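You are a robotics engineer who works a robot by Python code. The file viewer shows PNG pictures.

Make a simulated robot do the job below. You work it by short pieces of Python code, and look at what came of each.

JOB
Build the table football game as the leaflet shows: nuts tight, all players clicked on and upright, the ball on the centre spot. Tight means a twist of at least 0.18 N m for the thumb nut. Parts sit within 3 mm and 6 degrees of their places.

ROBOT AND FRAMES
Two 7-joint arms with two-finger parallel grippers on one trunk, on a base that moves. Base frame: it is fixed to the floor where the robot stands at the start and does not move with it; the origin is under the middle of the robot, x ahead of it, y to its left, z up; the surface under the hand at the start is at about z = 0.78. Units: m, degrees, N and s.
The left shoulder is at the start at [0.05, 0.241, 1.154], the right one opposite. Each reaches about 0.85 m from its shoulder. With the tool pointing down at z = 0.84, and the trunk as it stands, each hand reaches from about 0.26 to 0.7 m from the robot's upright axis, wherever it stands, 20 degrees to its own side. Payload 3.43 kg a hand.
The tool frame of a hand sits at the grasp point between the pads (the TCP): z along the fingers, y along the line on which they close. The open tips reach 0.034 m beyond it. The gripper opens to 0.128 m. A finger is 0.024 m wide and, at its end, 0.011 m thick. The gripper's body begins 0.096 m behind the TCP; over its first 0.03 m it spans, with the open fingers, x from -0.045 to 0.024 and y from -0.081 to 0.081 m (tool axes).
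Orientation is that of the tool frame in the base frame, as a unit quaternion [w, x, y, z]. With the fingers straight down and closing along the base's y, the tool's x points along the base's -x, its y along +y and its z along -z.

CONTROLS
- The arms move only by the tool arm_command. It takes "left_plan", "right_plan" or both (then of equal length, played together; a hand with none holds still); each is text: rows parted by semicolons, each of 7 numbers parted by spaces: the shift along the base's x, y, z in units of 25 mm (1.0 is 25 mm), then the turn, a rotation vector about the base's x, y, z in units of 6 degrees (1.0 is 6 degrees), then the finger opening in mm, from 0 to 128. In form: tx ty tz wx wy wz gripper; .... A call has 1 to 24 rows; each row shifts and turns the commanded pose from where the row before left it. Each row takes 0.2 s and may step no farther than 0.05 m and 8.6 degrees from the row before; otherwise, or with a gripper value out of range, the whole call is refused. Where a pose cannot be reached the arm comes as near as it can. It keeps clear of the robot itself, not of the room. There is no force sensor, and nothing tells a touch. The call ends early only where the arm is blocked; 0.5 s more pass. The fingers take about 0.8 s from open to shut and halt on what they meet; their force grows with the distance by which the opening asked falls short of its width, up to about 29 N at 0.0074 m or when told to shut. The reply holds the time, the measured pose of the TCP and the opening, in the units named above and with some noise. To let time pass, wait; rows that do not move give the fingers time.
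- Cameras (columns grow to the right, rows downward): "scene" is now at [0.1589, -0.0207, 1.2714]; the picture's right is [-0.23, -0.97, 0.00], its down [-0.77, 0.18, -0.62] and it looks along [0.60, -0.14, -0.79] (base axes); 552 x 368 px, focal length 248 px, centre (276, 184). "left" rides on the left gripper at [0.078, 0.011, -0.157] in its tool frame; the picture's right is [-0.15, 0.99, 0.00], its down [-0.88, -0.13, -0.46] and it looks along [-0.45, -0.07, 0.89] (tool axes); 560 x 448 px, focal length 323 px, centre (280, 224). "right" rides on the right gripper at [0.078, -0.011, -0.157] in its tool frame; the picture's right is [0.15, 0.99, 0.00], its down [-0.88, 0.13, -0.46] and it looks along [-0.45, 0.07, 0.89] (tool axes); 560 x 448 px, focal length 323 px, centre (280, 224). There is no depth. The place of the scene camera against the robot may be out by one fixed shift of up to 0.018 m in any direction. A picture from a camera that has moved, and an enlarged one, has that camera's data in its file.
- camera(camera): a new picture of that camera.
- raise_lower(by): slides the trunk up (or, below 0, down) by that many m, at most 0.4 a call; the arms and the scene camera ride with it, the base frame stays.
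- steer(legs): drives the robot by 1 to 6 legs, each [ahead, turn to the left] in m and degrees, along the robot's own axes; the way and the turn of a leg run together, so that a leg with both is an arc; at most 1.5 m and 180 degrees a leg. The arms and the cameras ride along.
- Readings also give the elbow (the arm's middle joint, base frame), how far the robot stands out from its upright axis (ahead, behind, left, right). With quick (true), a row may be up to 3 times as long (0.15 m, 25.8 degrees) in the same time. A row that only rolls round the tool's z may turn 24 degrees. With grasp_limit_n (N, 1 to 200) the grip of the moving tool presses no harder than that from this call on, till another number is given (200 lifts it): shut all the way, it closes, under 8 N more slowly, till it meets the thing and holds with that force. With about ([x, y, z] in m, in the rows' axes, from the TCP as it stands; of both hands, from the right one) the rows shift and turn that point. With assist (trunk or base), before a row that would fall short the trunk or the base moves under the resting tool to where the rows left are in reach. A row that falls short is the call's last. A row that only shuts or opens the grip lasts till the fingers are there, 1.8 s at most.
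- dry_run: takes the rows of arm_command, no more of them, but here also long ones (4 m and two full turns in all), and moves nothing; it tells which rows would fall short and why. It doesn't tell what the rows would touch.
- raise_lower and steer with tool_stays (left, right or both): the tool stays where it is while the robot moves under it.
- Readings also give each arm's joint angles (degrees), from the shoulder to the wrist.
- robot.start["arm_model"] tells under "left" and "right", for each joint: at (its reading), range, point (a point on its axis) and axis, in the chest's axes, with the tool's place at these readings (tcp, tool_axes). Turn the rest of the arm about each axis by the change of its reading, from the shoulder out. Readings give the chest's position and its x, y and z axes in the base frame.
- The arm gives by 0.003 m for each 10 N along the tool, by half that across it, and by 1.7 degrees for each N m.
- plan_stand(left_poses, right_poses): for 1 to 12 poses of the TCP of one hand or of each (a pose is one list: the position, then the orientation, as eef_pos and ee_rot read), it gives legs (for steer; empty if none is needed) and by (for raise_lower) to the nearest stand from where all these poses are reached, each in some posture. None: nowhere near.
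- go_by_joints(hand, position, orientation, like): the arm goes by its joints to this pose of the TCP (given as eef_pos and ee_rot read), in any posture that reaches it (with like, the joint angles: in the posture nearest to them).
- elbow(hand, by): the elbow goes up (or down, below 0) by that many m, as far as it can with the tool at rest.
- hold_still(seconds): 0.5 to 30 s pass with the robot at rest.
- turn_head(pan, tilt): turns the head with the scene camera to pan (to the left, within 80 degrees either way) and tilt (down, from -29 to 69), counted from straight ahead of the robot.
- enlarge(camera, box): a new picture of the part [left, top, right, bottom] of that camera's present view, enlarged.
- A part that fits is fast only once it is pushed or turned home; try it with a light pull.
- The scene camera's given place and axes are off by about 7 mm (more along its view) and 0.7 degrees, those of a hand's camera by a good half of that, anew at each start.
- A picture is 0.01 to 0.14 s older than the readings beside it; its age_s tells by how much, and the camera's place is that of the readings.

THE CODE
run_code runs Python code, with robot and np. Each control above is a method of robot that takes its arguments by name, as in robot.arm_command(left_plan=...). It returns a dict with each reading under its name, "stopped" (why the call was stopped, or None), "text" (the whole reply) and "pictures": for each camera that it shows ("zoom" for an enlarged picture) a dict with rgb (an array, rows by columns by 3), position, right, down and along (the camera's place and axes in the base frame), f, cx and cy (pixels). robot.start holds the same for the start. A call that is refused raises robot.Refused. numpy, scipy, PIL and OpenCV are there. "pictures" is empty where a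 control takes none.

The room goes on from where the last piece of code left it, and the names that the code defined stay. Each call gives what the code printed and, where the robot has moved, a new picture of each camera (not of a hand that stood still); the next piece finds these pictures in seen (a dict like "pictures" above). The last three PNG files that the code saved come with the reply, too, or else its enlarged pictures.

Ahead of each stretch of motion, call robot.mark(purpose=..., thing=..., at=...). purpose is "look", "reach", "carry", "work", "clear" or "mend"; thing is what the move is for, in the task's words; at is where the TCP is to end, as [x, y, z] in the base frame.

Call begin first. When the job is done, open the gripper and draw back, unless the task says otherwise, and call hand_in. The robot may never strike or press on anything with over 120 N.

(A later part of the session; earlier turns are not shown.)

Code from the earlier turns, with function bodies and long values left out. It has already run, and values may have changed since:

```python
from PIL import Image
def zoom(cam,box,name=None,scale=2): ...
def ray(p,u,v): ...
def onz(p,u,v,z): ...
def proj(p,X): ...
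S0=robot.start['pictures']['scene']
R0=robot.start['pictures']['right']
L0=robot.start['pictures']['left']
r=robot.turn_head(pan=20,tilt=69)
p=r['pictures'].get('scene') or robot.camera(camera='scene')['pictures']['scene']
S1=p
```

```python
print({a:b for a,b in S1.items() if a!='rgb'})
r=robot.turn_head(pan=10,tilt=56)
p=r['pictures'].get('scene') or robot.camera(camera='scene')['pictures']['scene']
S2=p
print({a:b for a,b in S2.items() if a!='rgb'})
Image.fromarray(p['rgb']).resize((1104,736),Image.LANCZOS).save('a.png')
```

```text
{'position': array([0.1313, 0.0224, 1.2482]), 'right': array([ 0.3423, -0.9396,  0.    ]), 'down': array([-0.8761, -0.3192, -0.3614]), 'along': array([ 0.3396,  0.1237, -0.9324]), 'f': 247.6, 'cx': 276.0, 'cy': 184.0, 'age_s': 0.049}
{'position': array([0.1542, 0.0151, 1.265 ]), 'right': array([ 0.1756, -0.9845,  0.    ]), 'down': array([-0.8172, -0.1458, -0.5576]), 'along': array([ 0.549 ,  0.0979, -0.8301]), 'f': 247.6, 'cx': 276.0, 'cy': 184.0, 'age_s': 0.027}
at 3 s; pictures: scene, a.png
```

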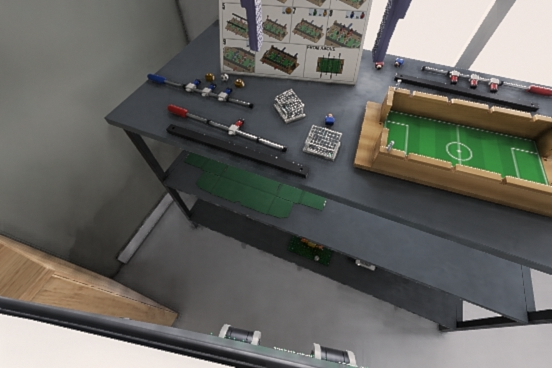

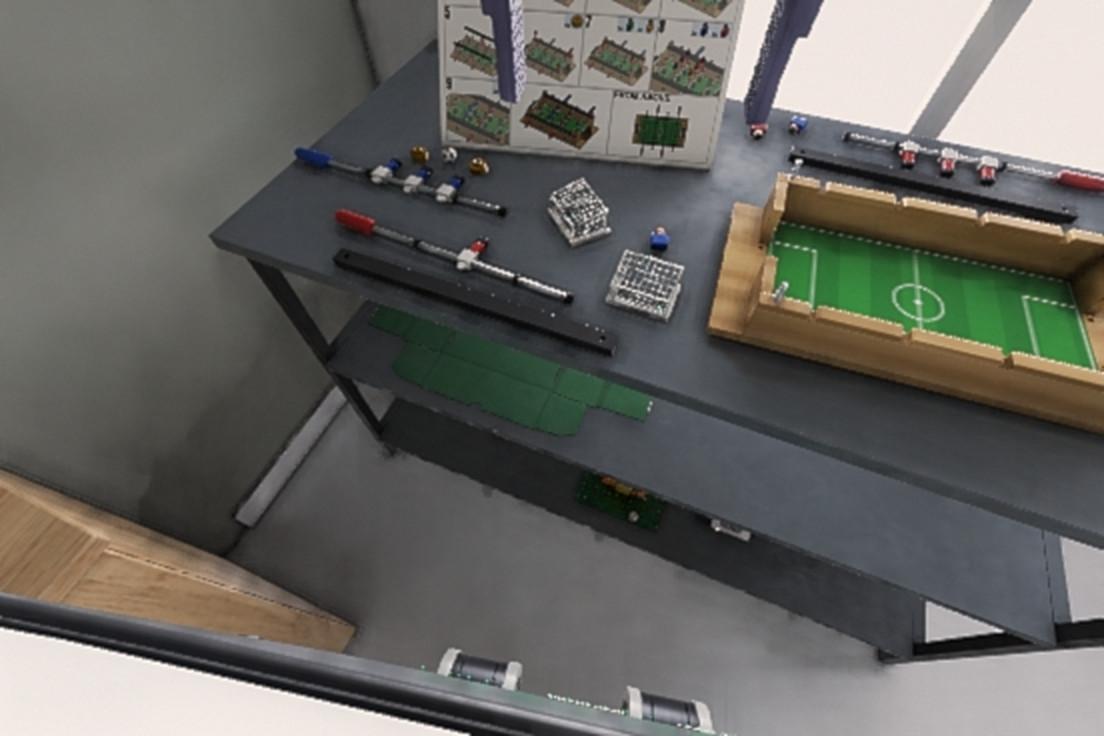

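```python
def tri(obs):
    A=np.zeros((3,3));b=np.zeros(3)
    for p,u,v in obs:
        o,d=ray(p,u,v);M=np.eye(3)-np.outer(d,d);A+=M;b+=M@o
    X=np.linalg.solve(A,b)
    return X,[np.round(proj(p,X)-[u,v],1) for p,u,v in obs]
print(tri([(S2,354,352),(S0,342,349),(R0,372,6)]))
print(tri([(S2,315,344),(S0,299,357),(R0,421,14)]))
print(tri([(S2,259,331),(R0,484,26)]))
print(tri([(S2,222,324),(R0,536,33)]))
zoom('scene',[200,268,380,368],'a.png',1.5)
zoom('scene',[218,0,293,50],'b.png')
zoom('scene',[300,0,375,50],'c.png')
```

```text
(array([ 0.1832, -0.1938,  0.488 ]), [array([3.5, 2.1]), array([-4.4, -1.4]), array([-0.3, -1.7])])
(array([ 0.1852, -0.0888,  0.469 ]), [array([1. , 0.8]), array([-0.2,  1.1]), array([0. , 2.4])])
(array([0.1833, 0.0686, 0.4222]), [array([0.7, 3.6]), array([0.1, 4.9])])
(array([0.1807, 0.1788, 0.4298]), [array([0.5, 3.7]), array([-0. ,  5.1])])
at 3 s; pictures: a.png, b.png, c.png
```

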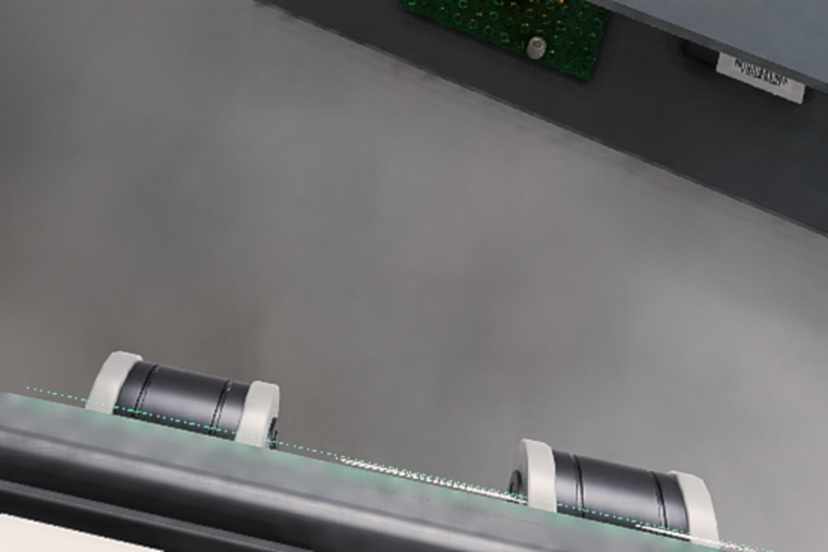

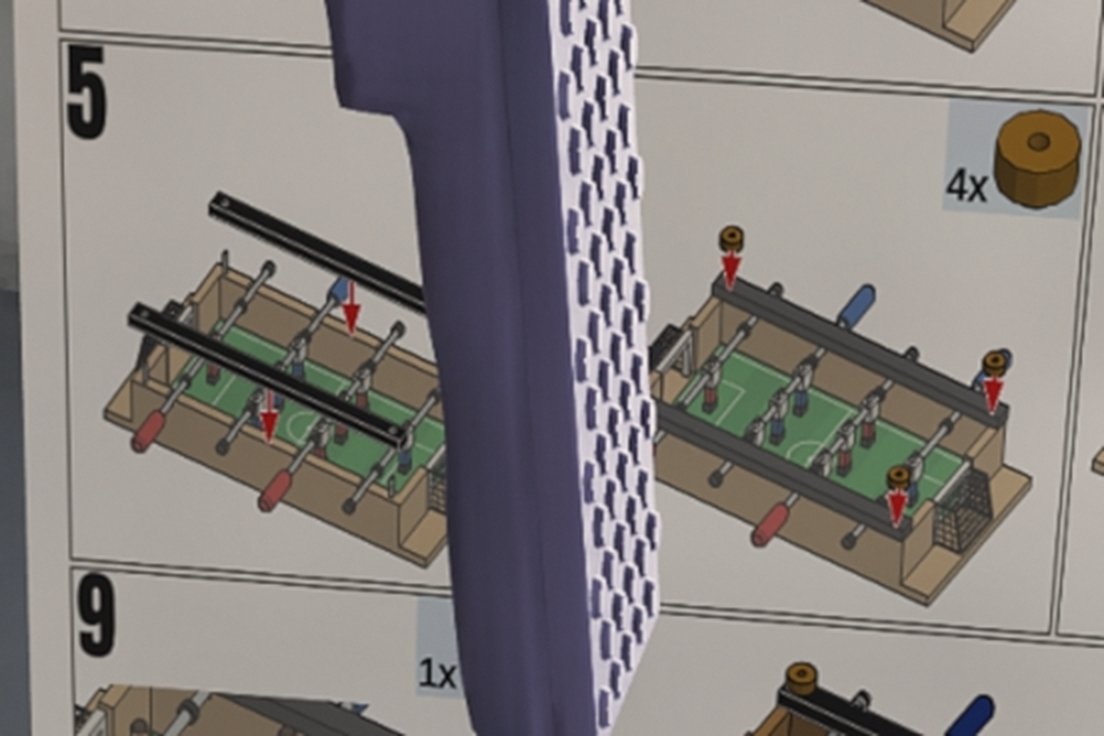

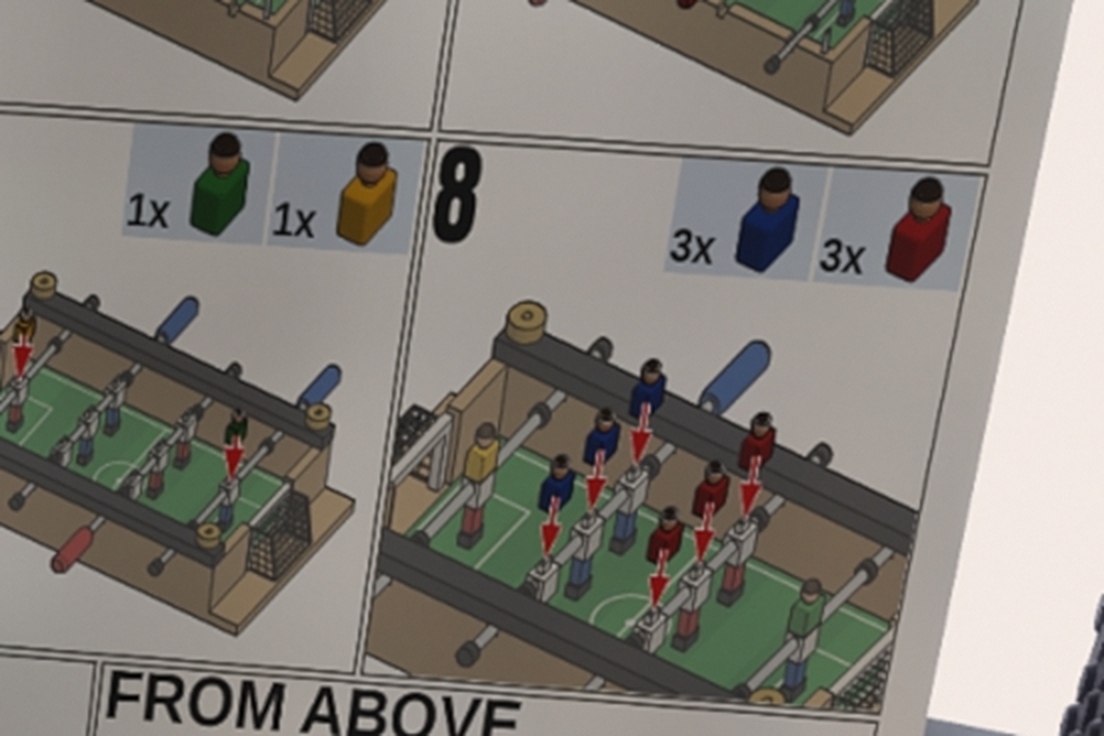

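```python
zoom('right',[110,150,210,230],'a.png',1.5)
zoom('right',[350,185,450,265],'b.png',1.5)
zoom('scene',[345,0,425,75],'c.png',1.5)
```

```text
at 3 s; pictures: a.png, b.png, c.png
```

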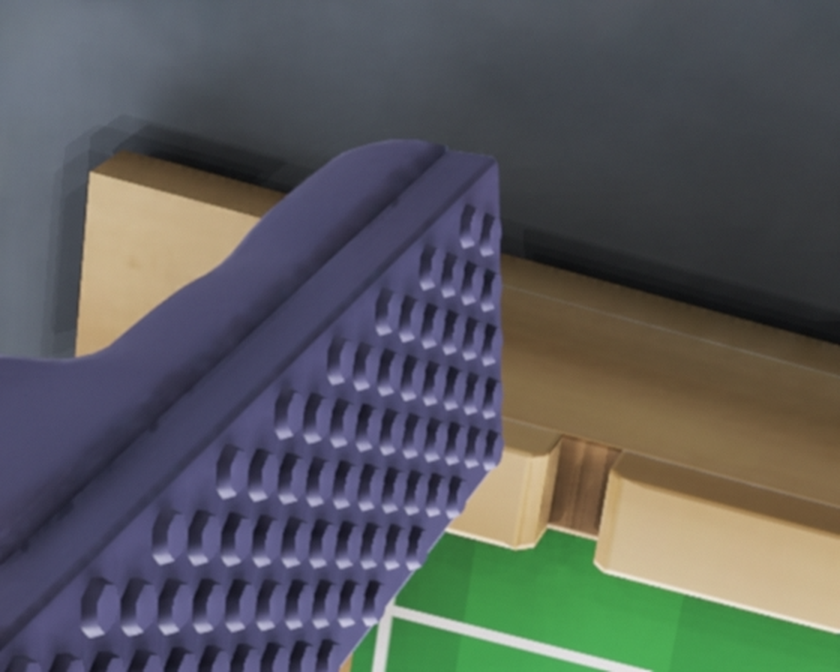

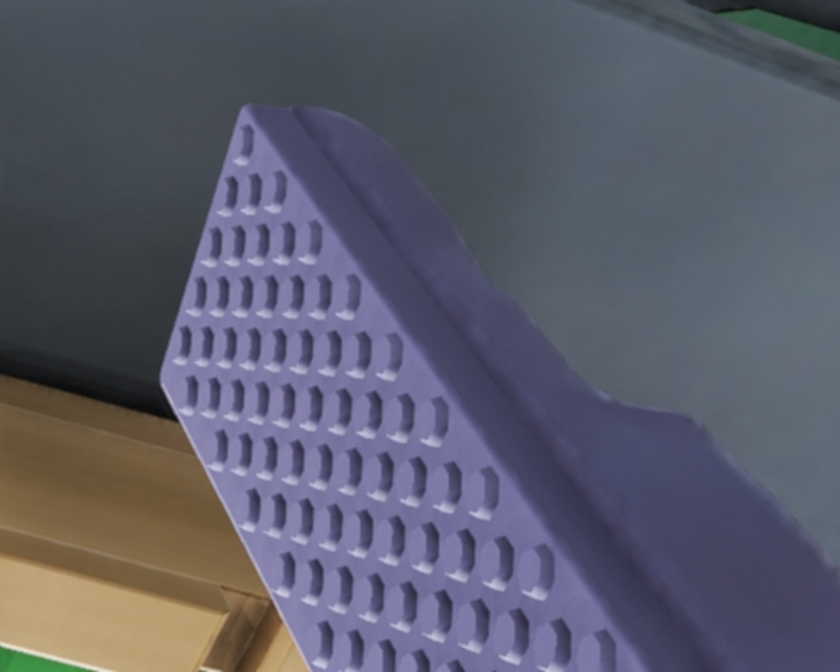

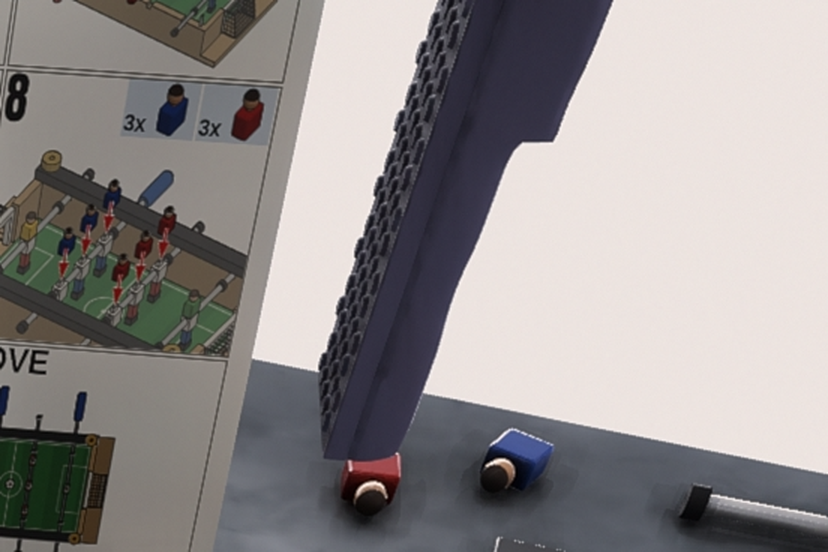

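```python
lib=r'''
import numpy as np, cv2, time, pickle, os
from PIL import Image, ImageDraw
from scipy.spatial.transform import Rotation as Rot
from scipy.optimize import least_squares
from scipy.ndimage import map_coordinates
SIZE={'scene':(552,368),'left':(560,448),'right':(560,448)}
def q2R(q): return Rot.from_quat([q[1],q[2],q[3],q[0]]).as_matrix()
def R2q(R):
    q=Rot.from_matrix(R).as_quat(); return [float(q[3]),float(q[0]),float(q[1]),float(q[2])]
def rv(v): return Rot.from_rotvec(np.asarray(v,float)).as_matrix()
def Rz(d): return rv([0,0,np.radians(d)])
def Ry(d): return rv([0,np.radians(d),0])
def Rx(d): return rv([np.radians(d),0,0])
def unit(v):
    v=np.asarray(v,float); return v/np.linalg.norm(v)
def camR(p):
    M=np.stack([p['right'],p['down'],p['along']],1); U,_,Vt=np.linalg.svd(M); return U@Vt
def mosaic(cam,n=4,box=None):
    """n-times enlarged view of the camera (only the tiles touching box)"""
    W,H=SIZE[cam]; tw,th=W//n,H//n
    out=np.zeros((H*n,W*n,3),np.uint8); first=None
    for j in range(n):
        for i in range(n):
            b=[i*tw,j*th,(i+1)*tw,(j+1)*th]
            if box is not None and (b[2]<box[0] or b[0]>box[2] or b[3]<box[1] or b[1]>box[3]): continue
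            r=robot.enlarge(camera=cam,box=b); p=r['pictures']['zoom']
            out[j*H:(j+1)*H,i*W:(i+1)*W]=p['rgb']
            if first is None: first=dict(p); first['cx']=p['cx']+i*W; first['cy']=p['cy']+j*H
    first['rgb']=out; first['cam']=cam
    return first
'''
open('lib1.py','w').write(lib); exec(lib)
t=time.time()
M={}
for c in ('scene','left','right'):
    M[c]=mosaic(c); print(c,time.time()-t,{a:b for a,b in M[c].items() if a!='rgb'})
r=robot.enlarge(camera='right',box=[140,112,280,224]);print({a:b for a,b in r['pictures']['zoom'].items() if a!='rgb'})
Image.fromarray(M['right']['rgb'][600:1400,400:1700]).save('a.png')
Image.fromarray(M['left']['rgb'][600:1400,0:1500]).save('b.png')
```

```text
scene 9.73762845993042 {'position': array([0.1542, 0.0151, 1.265 ]), 'right': array([ 0.1756, -0.9845,  0.    ]), 'down': array([-0.8172, -0.1458, -0.5576]), 'along': array([ 0.549 ,  0.0979, -0.8301]), 'f': 990.3, 'cx': 1104.0, 'cy': 736.0, 'age_s': 0.027, 'cam': 'scene'}
left 21.04771327972412 {'position': array([0.3614, 0.0404, 1.2797]), 'right': array([ 0.1437,  0.9896, -0.0003]), 'down': array([ 0.8802, -0.1277,  0.4572]), 'along': array([ 0.4524, -0.066 , -0.8893]), 'f': 1290.5, 'cx': 1120.0, 'cy': 896.0, 'age_s': 0.026, 'cam': 'left'}
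right 32.03110122680664 {'position': array([ 0.2989, -0.3512,  1.2161]), 'right': array([-0.1473,  0.9891,  0.0003]), 'down': array([0.8803, 0.1309, 0.4559]), 'along': array([ 0.4508,  0.0675, -0.8901]), 'f': 1290.5, 'cx': 1120.0, 'cy': 896.0, 'age_s': 0.04, 'cam': 'right'}
{'position': array([ 0.2989, -0.3512,  1.2161]), 'right': array([-0.1473,  0.9891,  0.0003]), 'down': array([0.8803, 0.1309, 0.4559]), 'along': array([ 0.4508,  0.0675, -0.8901]), 'f': 1290.5, 'cx': 560.0, 'cy': 448.0, 'age_s': 0.04}
at 3 s; pictures: a.png, b.png
```

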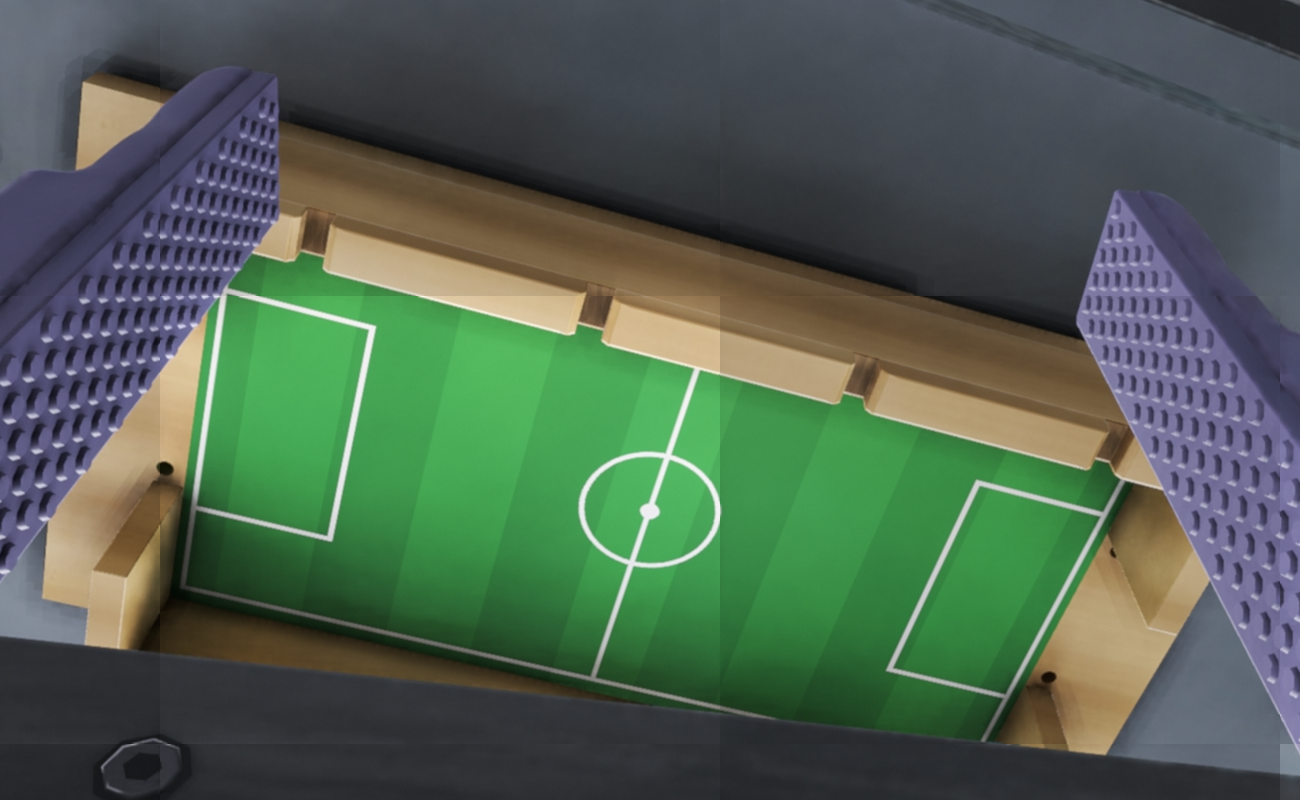

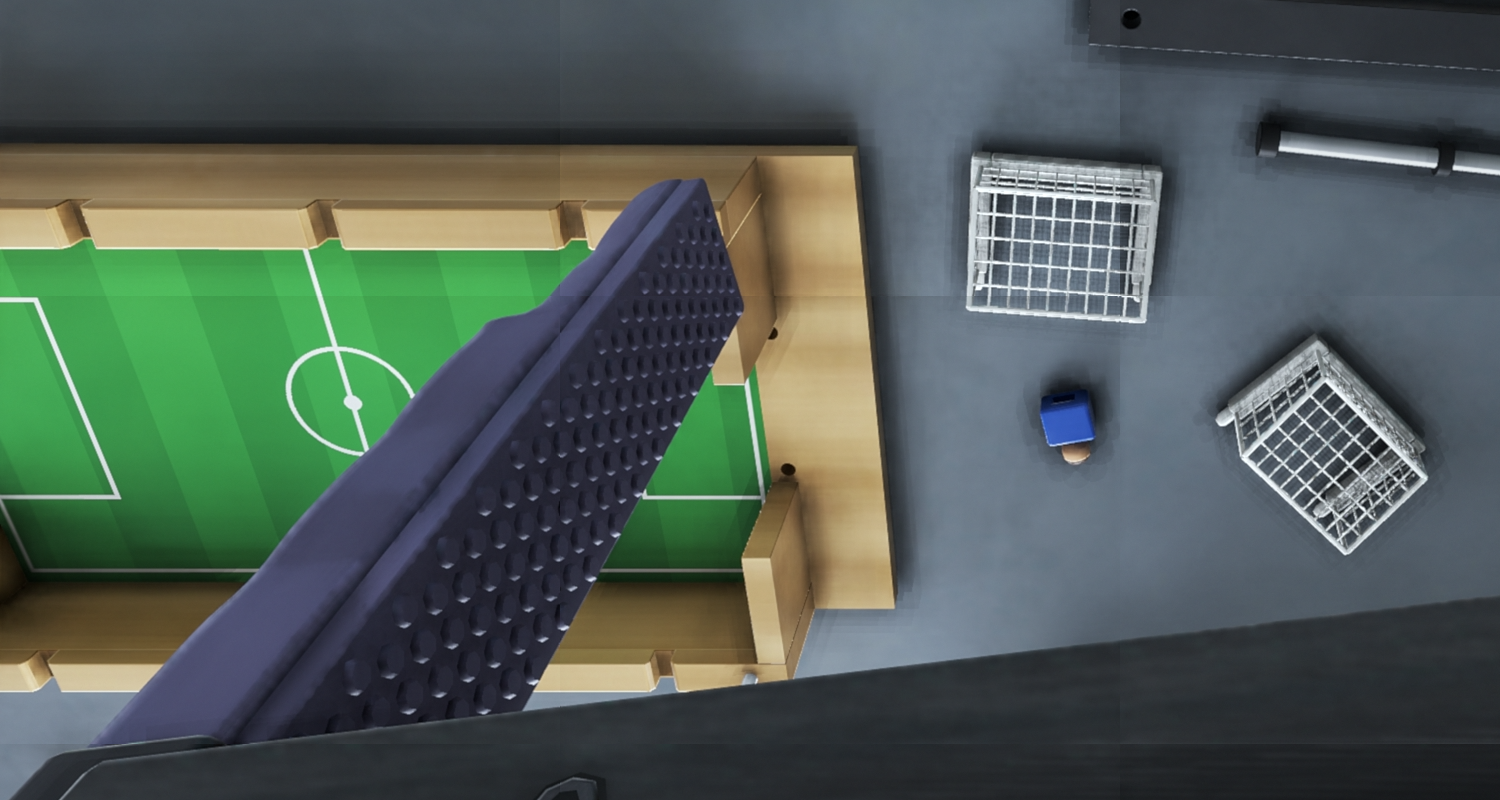

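```python
Rm,Lm,Sm=M['right'],M['left'],M['scene']
def RR(u,v): return (Rm,u+400,v+600)
def LL(u,v): return (Lm,u,v+600)
pts=dict(spot=[RR(650,511),LL(353,402)],penRn=[RR(373,327),LL(37,299)],penRf=[RR(331,540),LL(118,497)],cRf=[RR(183,587),LL(32,571)],penLf=[RR(889,669),LL(643,497)],gLf=[RR(1005,696),LL(764,497)],hLf=[RR(1048,677),LL(788,469)])
P={}
for k,o in pts.items():
    P[k],e=tri(o);print(k,P[k],e)
Image.fromarray(Sm['rgb'][250:900,1350:2208]).save('a.png')
Image.fromarray(Sm['rgb'][230:750,550:1450]).save('b.png')
```

```text
spot [ 0.608  -0.3331  0.8009] [array([-0.2,  0.6]), array([ 0. , -0.6])]
penRn [ 0.5414 -0.4437  0.8   ] [array([-0.2,  0.8]), array([ 0. , -0.8])]
penRf [ 0.6395 -0.4572  0.8029] [array([-0.4,  0.9]), array([ 0.2, -0.9])]
cRf [ 0.6724 -0.5164  0.8036] [array([-0.9,  2.1]), array([ 0.6, -1.9])]
penLf [ 0.674  -0.223   0.8022] [array([-0.2,  0.9]), array([ 0.1, -1. ])]
gLf [ 0.6833 -0.1698  0.8002] [array([-0.1,  0.6]), array([ 0. , -0.7])]
hLf [ 0.6694 -0.1547  0.801 ] [array([-0.2,  0.7]), array([ 0.1, -0.8])]
at 3 s; pictures: a.png, b.png
```

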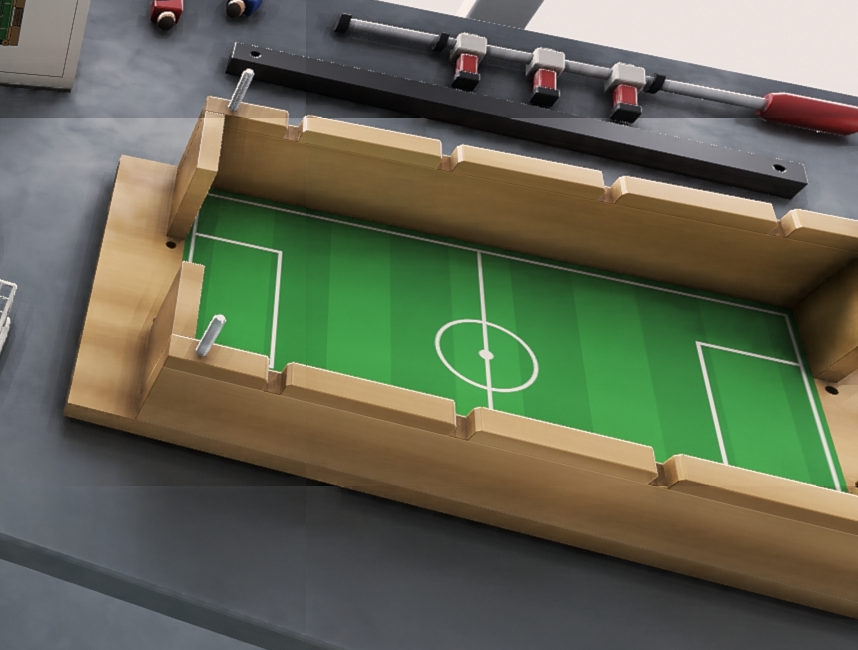

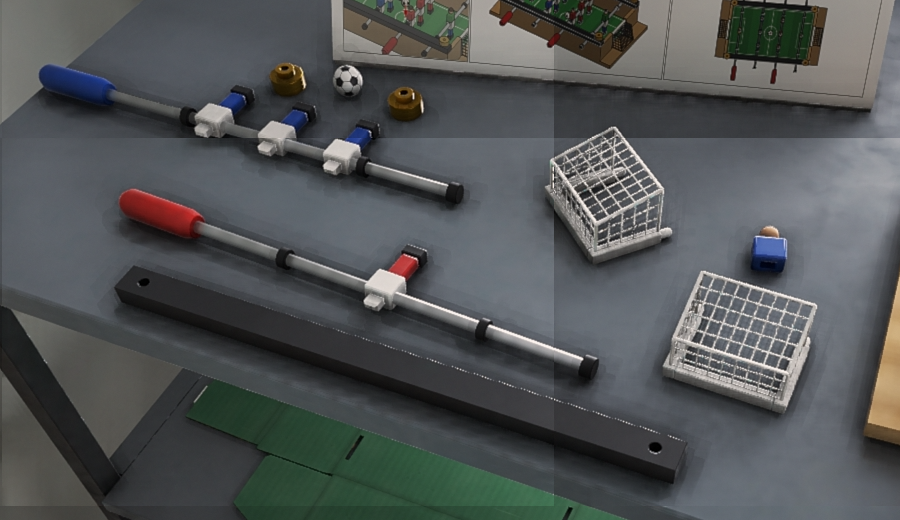

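```python
lib=r'''
# ---------- calibration ----------
CAL={'left':np.zeros(6),'right':np.zeros(6),'scene':np.zeros(6),'shift':np.zeros(3)}
PITCH=dict(a=0.1735,b=0.092,c=0.1185,d=0.05,r=0.027)
def cpose(p,CAL_=None):
    C=CAL if CAL_ is None else CAL_
    R=p.get('R0')
    if R is None: R=p['R0']=camR(p)
    c=C[p['cam']]; pos=np.array(p['position'])+R@c[:3]
    if p['cam']=='scene': pos=pos+p.get('chestR',np.eye(3))@C['shift']
    R=R@rv(c[3:])
    if 'dv' in p and CAL_ is None: pos=pos+p['dv'][:3]; R=rv(p['dv'][3:])@R
    return pos,R
def cray(p,u,v):
    o,R=cpose(p); d=R@np.array([(u-p['cx'])/p['f'],(v-p['cy'])/p['f'],1]); return o,d/np.linalg.norm(d)
def cproj(p,X):
    o,R=cpose(p); d=(np.asarray(X,float)-o)@R
    return np.stack([p['cx']+p['f']*d[...,0]/d[...,2],p['cy']+p['f']*d[...,1]/d[...,2]],-1)
def conz(p,u,v,z):
    o,d=cray(p,u,v); return o+d*(z-o[2])/d[2]
def conplane(p,u,v,P0,n):
    o,d=cray(p,u,v); return o+d*((np.asarray(P0)-o)@n)/(d@n)
def ctri(obs):
    X=None; w=np.ones(len(obs))
    for it in range(2):
        A=np.zeros((3,3));b=np.zeros(3)
        for k,(p,u,v) in enumerate(obs):
            o,d=cray(p,u,v);Mx=(np.eye(3)-np.outer(d,d))*w[k];A+=Mx;b+=Mx@o
        X=np.linalg.solve(A,b)
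        w=np.array([1/np.sum((X-cpose(p)[0])**2) for p,u,v in obs])
    return X,[round(float(np.linalg.norm(np.cross(X-cray(p,u,v)[0],cray(p,u,v)[1]))*1000),2) for p,u,v in obs]
def b2w(Pb,B=None):
    B=BOX if B is None else B
    return np.asarray(Pb,float)@Rz(B[3]).T+B[:3]
def w2b(Pw,B=None):
    B=BOX if B is None else B
    return (np.asarray(Pw,float)-B[:3])@Rz(B[3])
def pitch_samples(D):
    S=[]
    def seg(k,axis,val,lo,hi):
        for t in np.arange(lo+0.005,hi-0.004,0.005):
            P_=np.array([val,t,0]) if axis==0 else np.array([t,val,0])
            n=np.array([1,0,0]) if axis==0 else np.array([0,1,0])
            S.append(((k,axis,float(np.sign(val))),P_,n))
    for s in (1,-1):
        seg('a',1,s*D['a'],-D['b'],D['b']); seg('b',0,s*D['b'],-D['a'],D['a'])
        seg('c',1,s*D['c'],-D['d'],D['d'])
        seg('d',0,s*D['d'],D['c'],D['a']); seg('d',0,s*D['d'],-D['a'],-D['c'])
    seg('z',1,0,-D['b'],D['b'])
    for t in np.arange(0,360,10):
        n=np.array([np.cos(np.radians(t)),np.sin(np.radians(t)),0]); S.append((('r',2,0),n*D['r'],n))
    return S
def detect_pitch(p,B=None,w=0.004):
    img=p['rgb'].astype(np.float32); H,W=img.shape[:2]
    wh=np.minimum(img[...,0],img[...,2]); gr=(img[...,1]-wh)/(img[...,1]+8)
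    out=[]; ts=np.linspace(-w-0.003,w+0.003,int((w+0.003)*2/0.0001)+1)
    o,R=cpose(p)
    for key,Pb,n in pitch_samples(PITCH):
        Xw=b2w(Pb+ts[:,None]*n,B)
        if ((Xw[0]-o)@R)[2]<0.05: continue
        uv=cproj(p,Xw)-0.5
        if uv.min()<1 or uv[:,0].max()>W-2 or uv[:,1].max()>H-2: continue
        a=map_coordinates(wh,[uv[:,1],uv[:,0]],order=1); g=map_coordinates(gr,[uv[:,1],uv[:,0]],order=1)
        sm=np.convolve(a,np.ones(15)/15,'same'); best=None
        for i in np.argsort(-sm):
            if 28<=i<len(ts)-28 and g[i-26]>0.3 and g[i+26]>0.3 and g[i]<0.2: best=i;break
        if best is None: continue
        i=best; seg_=a[i-26:i+27]; base=np.linspace(seg_[:4].mean(),seg_[-4:].mean(),53); s=seg_-base
        if s.max()<25: continue
        s=np.clip(s/s.max()-0.25,0,0.5); wid=(s>0.25).sum()*0.1
        if not 1.2<wid<3.4: continue
        t=(s*ts[i-26:i+27]).sum()/s.sum()
        out.append((key,cproj(p,b2w(Pb+t*n,B))))
    return out
VIEWS=[]   # light views: pose + lines + pts (+ fingers)
def light(p): return {k:v for k,v in p.items() if k!='rgb'}
def tag(p,cam,r):
    p['cam']=cam; p['chestR']=np.array(r['chest axes'],float).T
    for h in ('left','right'):
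        p[h]=(np.array(r[h+'_eef_pos']),q2R(r[h+'_ee_rot']),r[h+'_grip_width'])
    p['t']=r['t']; return p
def line_res(v,o,R,B,D):
    if not len(v.get('lines',[])): return np.zeros(0)
    uv=np.array([x[1] for x in v['lines']]); d=np.c_[(uv[:,0]-v['cx'])/v['f'],(uv[:,1]-v['cy'])/v['f'],np.ones(len(uv))]@R.T
    X=o+d*((B[2]-o[2])/d[:,2])[:,None]; Xb=w2b(X,B); res=np.zeros(len(uv))
    for i,((k,ax,s),_) in enumerate(v['lines']):
        res[i]=np.hypot(Xb[i,0],Xb[i,1])-D['r'] if k=='r' else Xb[i,ax]-(0 if k=='z' else s*D[k])
    return res
'''
open('lib2.py','w').write(lib); exec(lib)
st=robot.camera(camera='scene')
for c in M: tag(M[c],c,st)
BOX=np.array([0.608,-0.3331,0.801,np.degrees(np.arctan2(-(0.674-0.6395),0.4572-0.223))])
print(BOX,[ (k,w2b(v)) for k,v in P.items()])
# rough scene shift from the spot
X=onz(Sm,1350+486,250+355,0.801); print(X-BOX[:3])
for k,(u,v) in dict(penLf=(280,252),gLf=(194,234),penRf=(698,343),cRf=(788,313),hLf=(171,244)).items():
    print(k,onz(Sm,1350+u,250+v,0.801)-P[k])
for c in ('left','right'):
    print(c,len(detect_pitch(M[c])))
```

```text
Traceback (most recent call last):
  File "code14", line 92, in <module>
    for c in M: tag(M[c],c,st)
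                ~~~^^^^^^^^^^^
KeyError: 'chest axes'
at 3 s; pictures: none, as the robot has not moved
```

```python
zl1=zoom('left',[120,150,220,230],'a.png',1.5)
zl2=zoom('left',[345,140,445,220],'b.png',1.5)
```

```text
at 3 s; pictures: a.png, b.png
```

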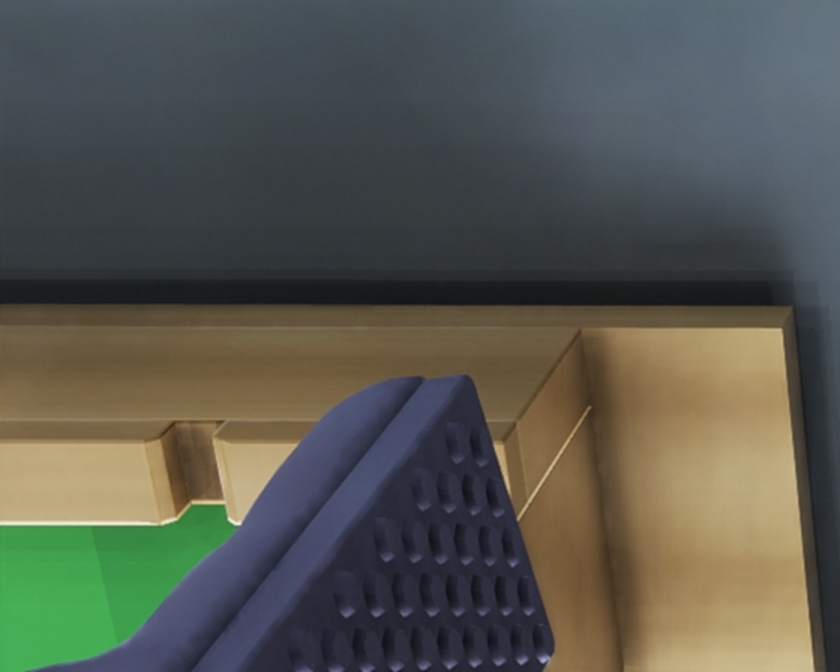

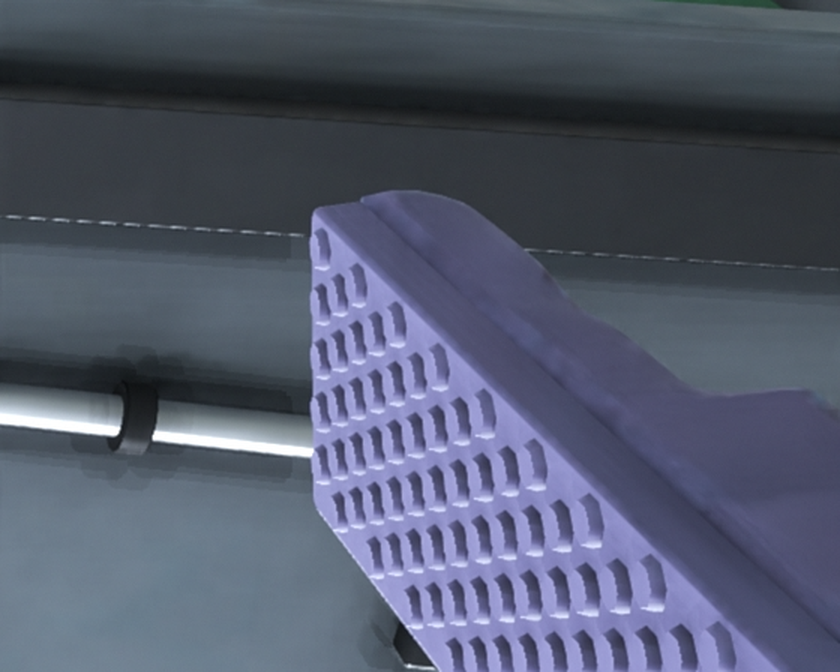

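```python
ST=dict(robot.start)
for c in M: tag(M[c],c,ST)
BOX=np.array([0.608,-0.3331,0.801,np.degrees(np.arctan2(-(0.674-0.6395),0.4572-0.223))])
print(BOX,[ (k,w2b(v)) for k,v in P.items()])
X=onz(Sm,1350+486,250+355,0.801); print(X-BOX[:3])
for k,(u,v) in dict(penLf=(280,252),gLf=(194,234),penRf=(698,343),cRf=(788,313),hLf=(171,244)).items():
    print(k,onz(Sm,1350+u,250+v,0.801)-P[k])
for c in ('left','right'):
    print(c,len(detect_pitch(M[c])))
FING={'right':[((1,-1),(169.29,168.45)),((-1,-1),(170.0,204.9)),((1,1),(378.93,197.14)),((-1,1),(368.93,230.0))],
      'left':[((1,-1),(175.83,194.5)),((-1,-1),(186.07,227.6)),((1,1),(382.0,164.8)),((-1,1),(382.4,199.9))]}
for h in FING:
    p=robot.start['pictures'][h]; pos,R,g=M[h][h]
    print(h,'cam in tool',R.T@(p['position']-pos),'\n',R.T@camR(p))
    for (sx,sy),uv in FING[h]:
        print(uv,proj(p,pos+R@np.array([sx*0.012,sy*0.064,0.034])))
```

```text
[ 0.608  -0.3331  0.801  -8.38  ] [('spot', array([ 0.    ,  0.    , -0.0001])), ('penRn', array([-0.0498, -0.1192, -0.001 ])), ('penRf', array([ 0.0493, -0.1182,  0.0019])), ('cRf', array([ 0.0904, -0.172 ,  0.0026])), ('penLf', array([0.0492, 0.1185, 0.0012])), ('gLf', array([ 0.0507,  0.1725, -0.0008])), ('hLf', array([ 0.0347,  0.1854, -0.    ]))]
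Traceback (most recent call last):
  File "code16", line 5, in <module>
    X=onz(Sm,1350+486,250+355,0.801); print(X-BOX[:3])
  File "code6", line 10, in onz
    o,d=ray(p,u,v); return o+d*(z-o[2])/d[2]
        ~~~^^^^^^^
  File "code6", line 7, in ray
    d=p['along']+p['right']*(u-p['cx'])/p['f']+p['down']*(v-p['cy'])/p['f']
                 ~~~~~~~~~~^^~~~~~~~~~~
TypeError: can't multiply sequence by non-int of type 'float'
at 3 s; pictures: none, as the robot has not moved
```

```python
lib=open('lib2.py').read().replace("p[h]=(np.array","p['T'+h]=(np.array"); open('lib2.py','w').write(lib); exec(lib)
for c,src in (('scene',S2),('left',L0),('right',R0)):
    M[c]['right']=np.array(src['right']); M[c].pop('left',None); M[c].pop('R0',None); tag(M[c],c,ST)
X=onz(Sm,1350+486,250+355,0.801); print(X-BOX[:3])
for k,(u,v) in dict(penLf=(280,252),gLf=(194,234),penRf=(698,343),cRf=(788,313),hLf=(171,244)).items():
    print(k,onz(Sm,1350+u,250+v,0.801)-P[k])
for c in ('left','right'):
    print(c,len(detect_pitch(M[c])))
FING={'right':[((1,-1),(169.29,168.45)),((-1,-1),(170.0,204.9)),((1,1),(378.93,197.14)),((-1,1),(368.93,230.0))],
      'left':[((1,-1),(175.83,194.5)),((-1,-1),(186.07,227.6)),((1,1),(382.0,164.8)),((-1,1),(382.4,199.9))]}
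for h in FING:
    p=robot.start['pictures'][h]; pos,R,g=M[h]['T'+h]
    print(h,'cam in tool',R.T@(p['position']-pos),'\n',R.T@camR(p))
    for (sx,sy),uv in FING[h]:
        print(uv,proj(p,pos+R@np.array([sx*0.012,sy*0.064,0.034])))
```

```text
[ 0.0289 -0.0263  0.    ]
penLf [ 0.0353 -0.0214 -0.0012]
gLf [ 0.0338 -0.019   0.0008]
penRf [ 0.0312 -0.035  -0.0019]
cRf [ 0.036  -0.0413 -0.0026]
hLf [ 0.0349 -0.0181  0.    ]
left 132
right 239
right cam in tool [ 0.0778 -0.0107 -0.1569] 
 [[ 0.1473 -0.8803 -0.4509]
 [ 0.9891  0.1309  0.0675]
 [-0.0003 -0.4559  0.89  ]]
(169.29, 168.45) [177.1773 164.6052]
(170.0, 204.9) [177.0431 200.6686]
(378.93, 197.14) [381.1101 193.5275]
(368.93, 230.0) [370.7384 226.692 ]
left cam in tool [ 0.0779  0.0109 -0.1562] 
 [[-0.1457 -0.8799 -0.4523]
 [ 0.9893 -0.1312 -0.0634]
 [-0.0036 -0.4567  0.8896]]
(175.83, 194.5) [176.7659 193.8015]
(186.07, 227.6) [187.2419 227.0711]
(382.0, 164.8) [381.2673 164.8435]
(382.4, 199.9) [381.4062 200.9414]
at 3 s; pictures: none, as the robot has not moved
```

```python
AM=robot.start['arm_model']
for h in ('left','right'):
    p=robot.start['pictures'][h]; pos=np.array(AM[h]['tcp'])+ST['chest position']; R=np.array(AM[h]['tool_axes']).T
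    print(h,R.T@(p['position']-pos),'\n',R.T@camR(p))
lib=r'''
FPAR=np.array([0.012,0.0005,0.034])
def solve_ba(fix_cal=False,verbose=True,sv=(0.0003,0.0008)):
    """views: v['lines'], v['ep'] (box epoch), v['bp'] = [(name,u,v)] points fixed to the box, v['wp'] = [(name,u,v)] points in the room"""
    global BOX,FPAR
    eps=sorted(set(v['ep'] for v in VIEWS)); bn=sorted(set(n for v in VIEWS for n,_,_ in v.get('bp',[]))); wn=sorted(set(n for v in VIEWS for n,_,_ in v.get('wp',[])))
    keys=['a','b','c','d','r']
    x0=np.concatenate([CAL['left'],CAL['right'],CAL['scene'],CAL['shift'],FPAR,[PITCH[k] for k in keys]]+[BOXES[e] for e in eps]+[BP[n] for n in bn]+[WP[n] for n in wn]+[v.get('dv',np.zeros(6)) for v in VIEWS])
    def unpack(x):
        C={'left':x[0:6],'right':x[6:12],'scene':x[12:18],'shift':x[18:21]}; F=x[21:24]; D=dict(zip(keys,x[24:29])); i=29
        Bs={e:x[i+4*k:i+4*k+4] for k,e in enumerate(eps)}; i+=4*len(eps)
        bp={n:x[i+3*k:i+3*k+3] for k,n in enumerate(bn)}; i+=3*len(bn)
        wp={n:x[i+3*k:i+3*k+3] for k,n in enumerate(wn)}; i+=3*len(wn)
        return C,F,D,Bs,bp,wp,x[i:].reshape(-1,6)
    info={}
    def fun(x):
        C,F,D,Bs,bp,wp,dv=unpack(x); res=[]
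        for h in ('left','right'): res+= [C[h][:3]/0.003,C[h][3:]/0.005]
        res+=[C['scene'][:3]/0.006,C['scene'][3:]/0.008,C['shift']/0.012,(F-[0.012,0.0005,0.034])/[0.0005,0.0007,0.0005]]
        for e in eps[1:]: res.append([(Bs[e][2]-Bs[eps[0]][2])/0.0005])
        for h in FING:
            Rm_,tm=MOUNT[h]; c=C[h]; o=tm+Rm_@c[:3]; R=Rm_@rv(c[3:])
            for (sx,sy),uv in FING[h]:
                d=(np.array([sx*F[0],sy*(0.064+F[1]),F[2]])-o)@R
                res.append((np.array([280+322.6*d[0]/d[2],224+322.6*d[1]/d[2]])-uv)/0.4)
                info[h,sx,sy]=res[-1]*0.4
        for k,v in enumerate(VIEWS):
            o,R=cpose(v,C); o=o+dv[k,:3]; R=rv(dv[k,3:])@R; B=Bs[v['ep']]
            s=v.get('sv',sv); res+=[dv[k,:3]/s[0],dv[k,3:]/s[1]]
            lr=line_res(v,o,R,B,D)
            if len(lr): res.append(lr/0.0002/np.sqrt(max(1,len(lr)/60))); info[k]=(len(lr),round(float(np.sqrt(np.mean(lr**2))*1000),3))
            for kind,tab in (('bp',bp),('wp',wp)):
                for n,u,w in v.get(kind,[]):
                    X=b2w(tab[n],B) if kind=='bp' else tab[n]; d=(X-o)@R
                    e=np.array([d[0]/d[2]-(u-v['cx'])/v['f'],d[1]/d[2]-(w-v['cy'])/v['f']])
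                    res.append(e/0.0008); info[k,n]=np.round(e*d[2]*1000,2)
        return np.concatenate([np.ravel(r) for r in res])
    sc=np.ones(len(x0))*0.001
    for k in range(len(eps)): sc[29+4*k+3]=0.2
    s=least_squares(fun,x0,x_scale=sc,loss='soft_l1',f_scale=2.0,max_nfev=25); fun(s.x)
    C,F,D,Bs,bp,wp,dv=unpack(s.x)
    CAL.update({k:v.copy() for k,v in C.items()}); FPAR=F.copy(); PITCH.update(D); BOXES.update({e:b.copy() for e,b in Bs.items()}); BP.update(bp); WP.update(wp)
    for k,v in enumerate(VIEWS): v['dv']=dv[k].copy()
    BOX=BOXES[eps[-1]].copy()
    try: sd=np.sqrt(np.diag(np.linalg.inv(s.jac.T@s.jac)))
    except Exception: sd=np.zeros(len(x0))
    if verbose:
        for k,i in (('left',0),('right',6),('scene',12),('shift',18)): print(k,np.round(CAL[k]*1000,2),'+-',np.round(sd[i:i+len(CAL[k])]*1000,1))
        print('F',FPAR,'pitch',{k:round(float(v),5) for k,v in PITCH.items()}); print('BOX',BOX,'+-',sd[29+4*len(eps)-4:29+4*len(eps)])
    return info
'''
open('lib3.py','w').write(lib); exec(lib)
MOUNT={}
for h in ('left','right'):
    p=robot.start['pictures'][h]; pos=np.array(AM[h]['tcp'])+ST['chest position']; R=np.array(AM[h]['tool_axes']).T
    U,_,Vt=np.linalg.svd(R);R=U@Vt
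    MOUNT[h]=(R.T@camR(p),R.T@(p['position']-pos))
BP={};WP={};BOXES={0:BOX.copy()}
VIEWS.clear()
for c in ('left','right'):
    v=light(M[c]); v['ep']=0; v['lines']=detect_pitch(M[c]); VIEWS.append(v)
v=light(Sm); v['ep']=0; v['lines']=[]; v['bp']=[]
for k,(u,w) in dict(spot=(486,355),penLf=(280,252),gLf=(194,234),penRf=(698,343),cRf=(788,313),hLf=(171,244)).items():
    v['bp'].append((k,1350+u,250+w)); BP[k]=w2b(P[k])
    for p_,a,b in pts[k]: VIEWS[0 if p_ is Lm else 1].setdefault('bp',[]).append((k,a,b))
VIEWS.append(v)
info=solve_ba()
for c,v in zip(('left','right','scene'),VIEWS): v['lines']=detect_pitch(M[c]); v['bp']=[x for x in v['bp'] if x[0]=='hLf']
info=solve_ba(); print(info)
```

```text
left [ 0.0783  0.0107 -0.1559] 
 [[-0.1457 -0.8802 -0.4517]
 [ 0.9893 -0.1299 -0.066 ]
 [-0.0006 -0.4564  0.8898]]
right [ 0.0787 -0.0109 -0.1568] 
 [[ 0.1477 -0.8803 -0.4508]
 [ 0.989   0.1313  0.0676]
 [-0.0004 -0.4558  0.8901]]
left [-0.15  2.13 -0.86  7.35  4.7   4.09] +- [0.3 0.5 1.6 1.7 1.2 1.2]
right [ 3.87 -1.43  2.58  1.01 -4.39  4.74] +- [0.3 0.4 1.6 1.6 1.4 1.2]
scene [ -1.25   2.43   2.49 -10.26  -7.88  -1.29] +- [5.5 5.7 5.7 7.4 4.9 2.8]
shift [ -3.32   4.54 -16.17] +- [6.6 5.9 7. ]
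F [0.0119 0.0009 0.0339] pitch {'a': 0.17312, 'b': 0.092, 'c': 0.11921, 'd': 0.05026, 'r': 0.02698}
BOX [ 0.6074 -0.3321  0.7969 -8.618 ] +- [0.0009 0.0005 0.0016 0.0769]
left [-0.16  2.22 -0.83  7.77  4.73  4.1 ] +- [0.3 0.4 1.6 1.6 1.2 1.2]
right [ 3.83 -1.35  2.62  1.4  -4.22  4.78] +- [0.3 0.4 1.6 1.6 1.4 1.2]
scene [ -1.35   2.42   2.23 -11.17  -8.62  -1.6 ] +- [5.4 5.6 5.7 1.4 1.4 1.4]
shift [ -3.91   4.84 -14.77] +- [5.6 5.5 5.9]
F [0.0119 0.0009 0.0339] pitch {'a': 0.17309, 'b': 0.09196, 'c': 0.1192, 'd': 0.05024, 'r': 0.02697}
BOX [ 0.6073 -0.332   0.7968 -8.6198] +- [0.0009 0.0005 0.0016 0.0764]
{('right', 1, -1): array([0.1482, 0.1994]), ('right', -1, -1): array([-0.0864, -0.3599]), ('right', 1, 1): array([-0.0032, -0.0144]), ('right', -1, 1): array([-0.0652,  0.2018]), ('left', 1, -1): array([-0.0807, -0.0483]), ('left', -1, -1): array([ 0.0471, -0.2496]), ('left', 1, 1): array([ 0.1086, -0.1417]), ('left', -1, 1): array([-0.0627,  0.4181]), 0: (130, 0.078), (0, 'hLf'): array([0.03, 0.21]), 1: (238, 0.081), (1, 'hLf'): array([0.12, 0.18]), 2: (216, 0.1), (2, 'hLf'): array([0.11, 0.59])}
at 3 s; pictures: none, as the robot has not moved
```

```python
def sync(M_,vs):
    for c,v in vs.items(): M_[c]['dv']=v['dv']
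sync(M,dict(zip(('left','right','scene'),VIEWS)))
S0v=tag(dict(S0),'scene',ST)
def SS(u,v): return (Sm,1350+u,250+v)
def Z(box,u,v,w=1104): 
    s=w/(box[2]-box[0]); return (S0v,box[0]+u/s,box[1]+v/s)
bc=[255,55,465,195]; bd=[250,55,340,115]; be=[325,55,445,135]; bf=[420,110,552,198]; ba=[10,110,160,210]; bb=[160,110,280,190]
print('S0 spot',w2b(conz(*Z(bc,518,429),BOX[2])))
T=dict(baseNL=[LL(852,155),SS(66,404),Z(bc,91,627)],baseNLb=[LL(857,146),SS(67,416),Z(bc,95,643)],baseFL=[LL(893,607),SS(121,156)],baseNR=[RR(85,82),Z(bf,306,448)],baseNRb=[RR(100,73),Z(bf,284,473)],
 gapLf_in=[LL(745,558),SS(217,171)],gapLf_out=[LL(770,558),SS(196,168)],gapLn_in=[LL(713,383),SS(204,266)],gapLn_out=[LL(744,383),SS(183,263),RR(1147,629)],
 wallNLbot=[LL(757,158),SS(138,417)],wallFLtop=[LL(785,681),SS(207,97)],
 slot1nb=[LL(561,202),RR(1108,421),SS(266,390)],slot1nb2=[LL(582,202),RR(1126,426),SS(281,393)],slot2nb=[LL(312,200),RR(857,355),SS(454,435)],slot2nb2=[LL(332,200),RR(877,360),SS(469,439)],slot3nb=[LL(58,199),RR(589,283),SS(653,484)],slot3nb2=[LL(79,199),RR(612,289),SS(669,488)],
 hRf=[RR(165,468),SS(831,391)],hLn=[LL(772,333),RR(1113,552)])
for k,o in T.items():
    X,e=ctri(o); print(k,np.round(w2b(X)*1000,1),e)
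print('studs')
for k,o in dict(NLtop=[SS(220,319),Z(bc,219,479)],NLbot=[SS(201,353),Z(bc,216,524)],FLbot=[SS(233,108),LL(747,681)]).items():
    X,e=ctri(o); print(k,np.round(w2b(X)*1000,1),e)
```

```text
S0 spot [-0.0012  0.0024  0.    ]
baseNL [-115.9  229.    -0.6] [1.01, 0.47, 1.41]
baseNLb [-114.6  227.3  -13.4] [0.44, 2.02, 1.52]
baseFL [114.2 227.8  -0.7] [0.45, 0.64]
baseNR [-113.3 -229.    -4.5] [0.12, 0.28]
baseNRb [-113.1 -228.7  -15.7] [0.19, 0.46]
gapLf_in [ 42.  179.1  54.4] [0.51, 0.74]
gapLf_out [ 41.8 190.2  54.2] [0.22, 0.32]
gapLn_in [-43.3 178.6  55.8] [0.14, 0.19]
gapLn_out [-34.  186.2  43.8] [1.92, 2.47, 0.96]
wallNLbot [-114.4  189.8    1.1] [0.73, 0.92]
wallFLtop [100.4 192.1  63.4] [0.35, 0.52]
slot1nb [-114.   132.9   45.7] [2.9, 0.73, 4.5]
slot1nb2 [-116.3  136.    49.4] [2.97, 0.67, 4.58]
slot2nb [-114.3   42.5   46.3] [2.77, 0.59, 4.27]
slot2nb2 [-117.3   46.8   50.8] [2.56, 0.74, 4.22]
slot3nb [-114.5  -48.5   46.3] [3.38, 0.6, 5.09]
slot3nb2 [-117.9  -42.3   51.7] [1.72, 0.68, 3.38]
hRf [  35.5 -186.2   -1.2] [0.02, 0.04]
hLn [-32.7 185.9  -3.3] [0.39, 0.37]
studs
NLtop [-123.9  178.5   95.4] [0.05, 0.05]
NLbot [-123.9  178.3   70.4] [0.22, 0.21]
FLbot [108.5 172.9  54.5] [1.08, 0.74]
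at 3 s; pictures: none, as the robot has not moved
```

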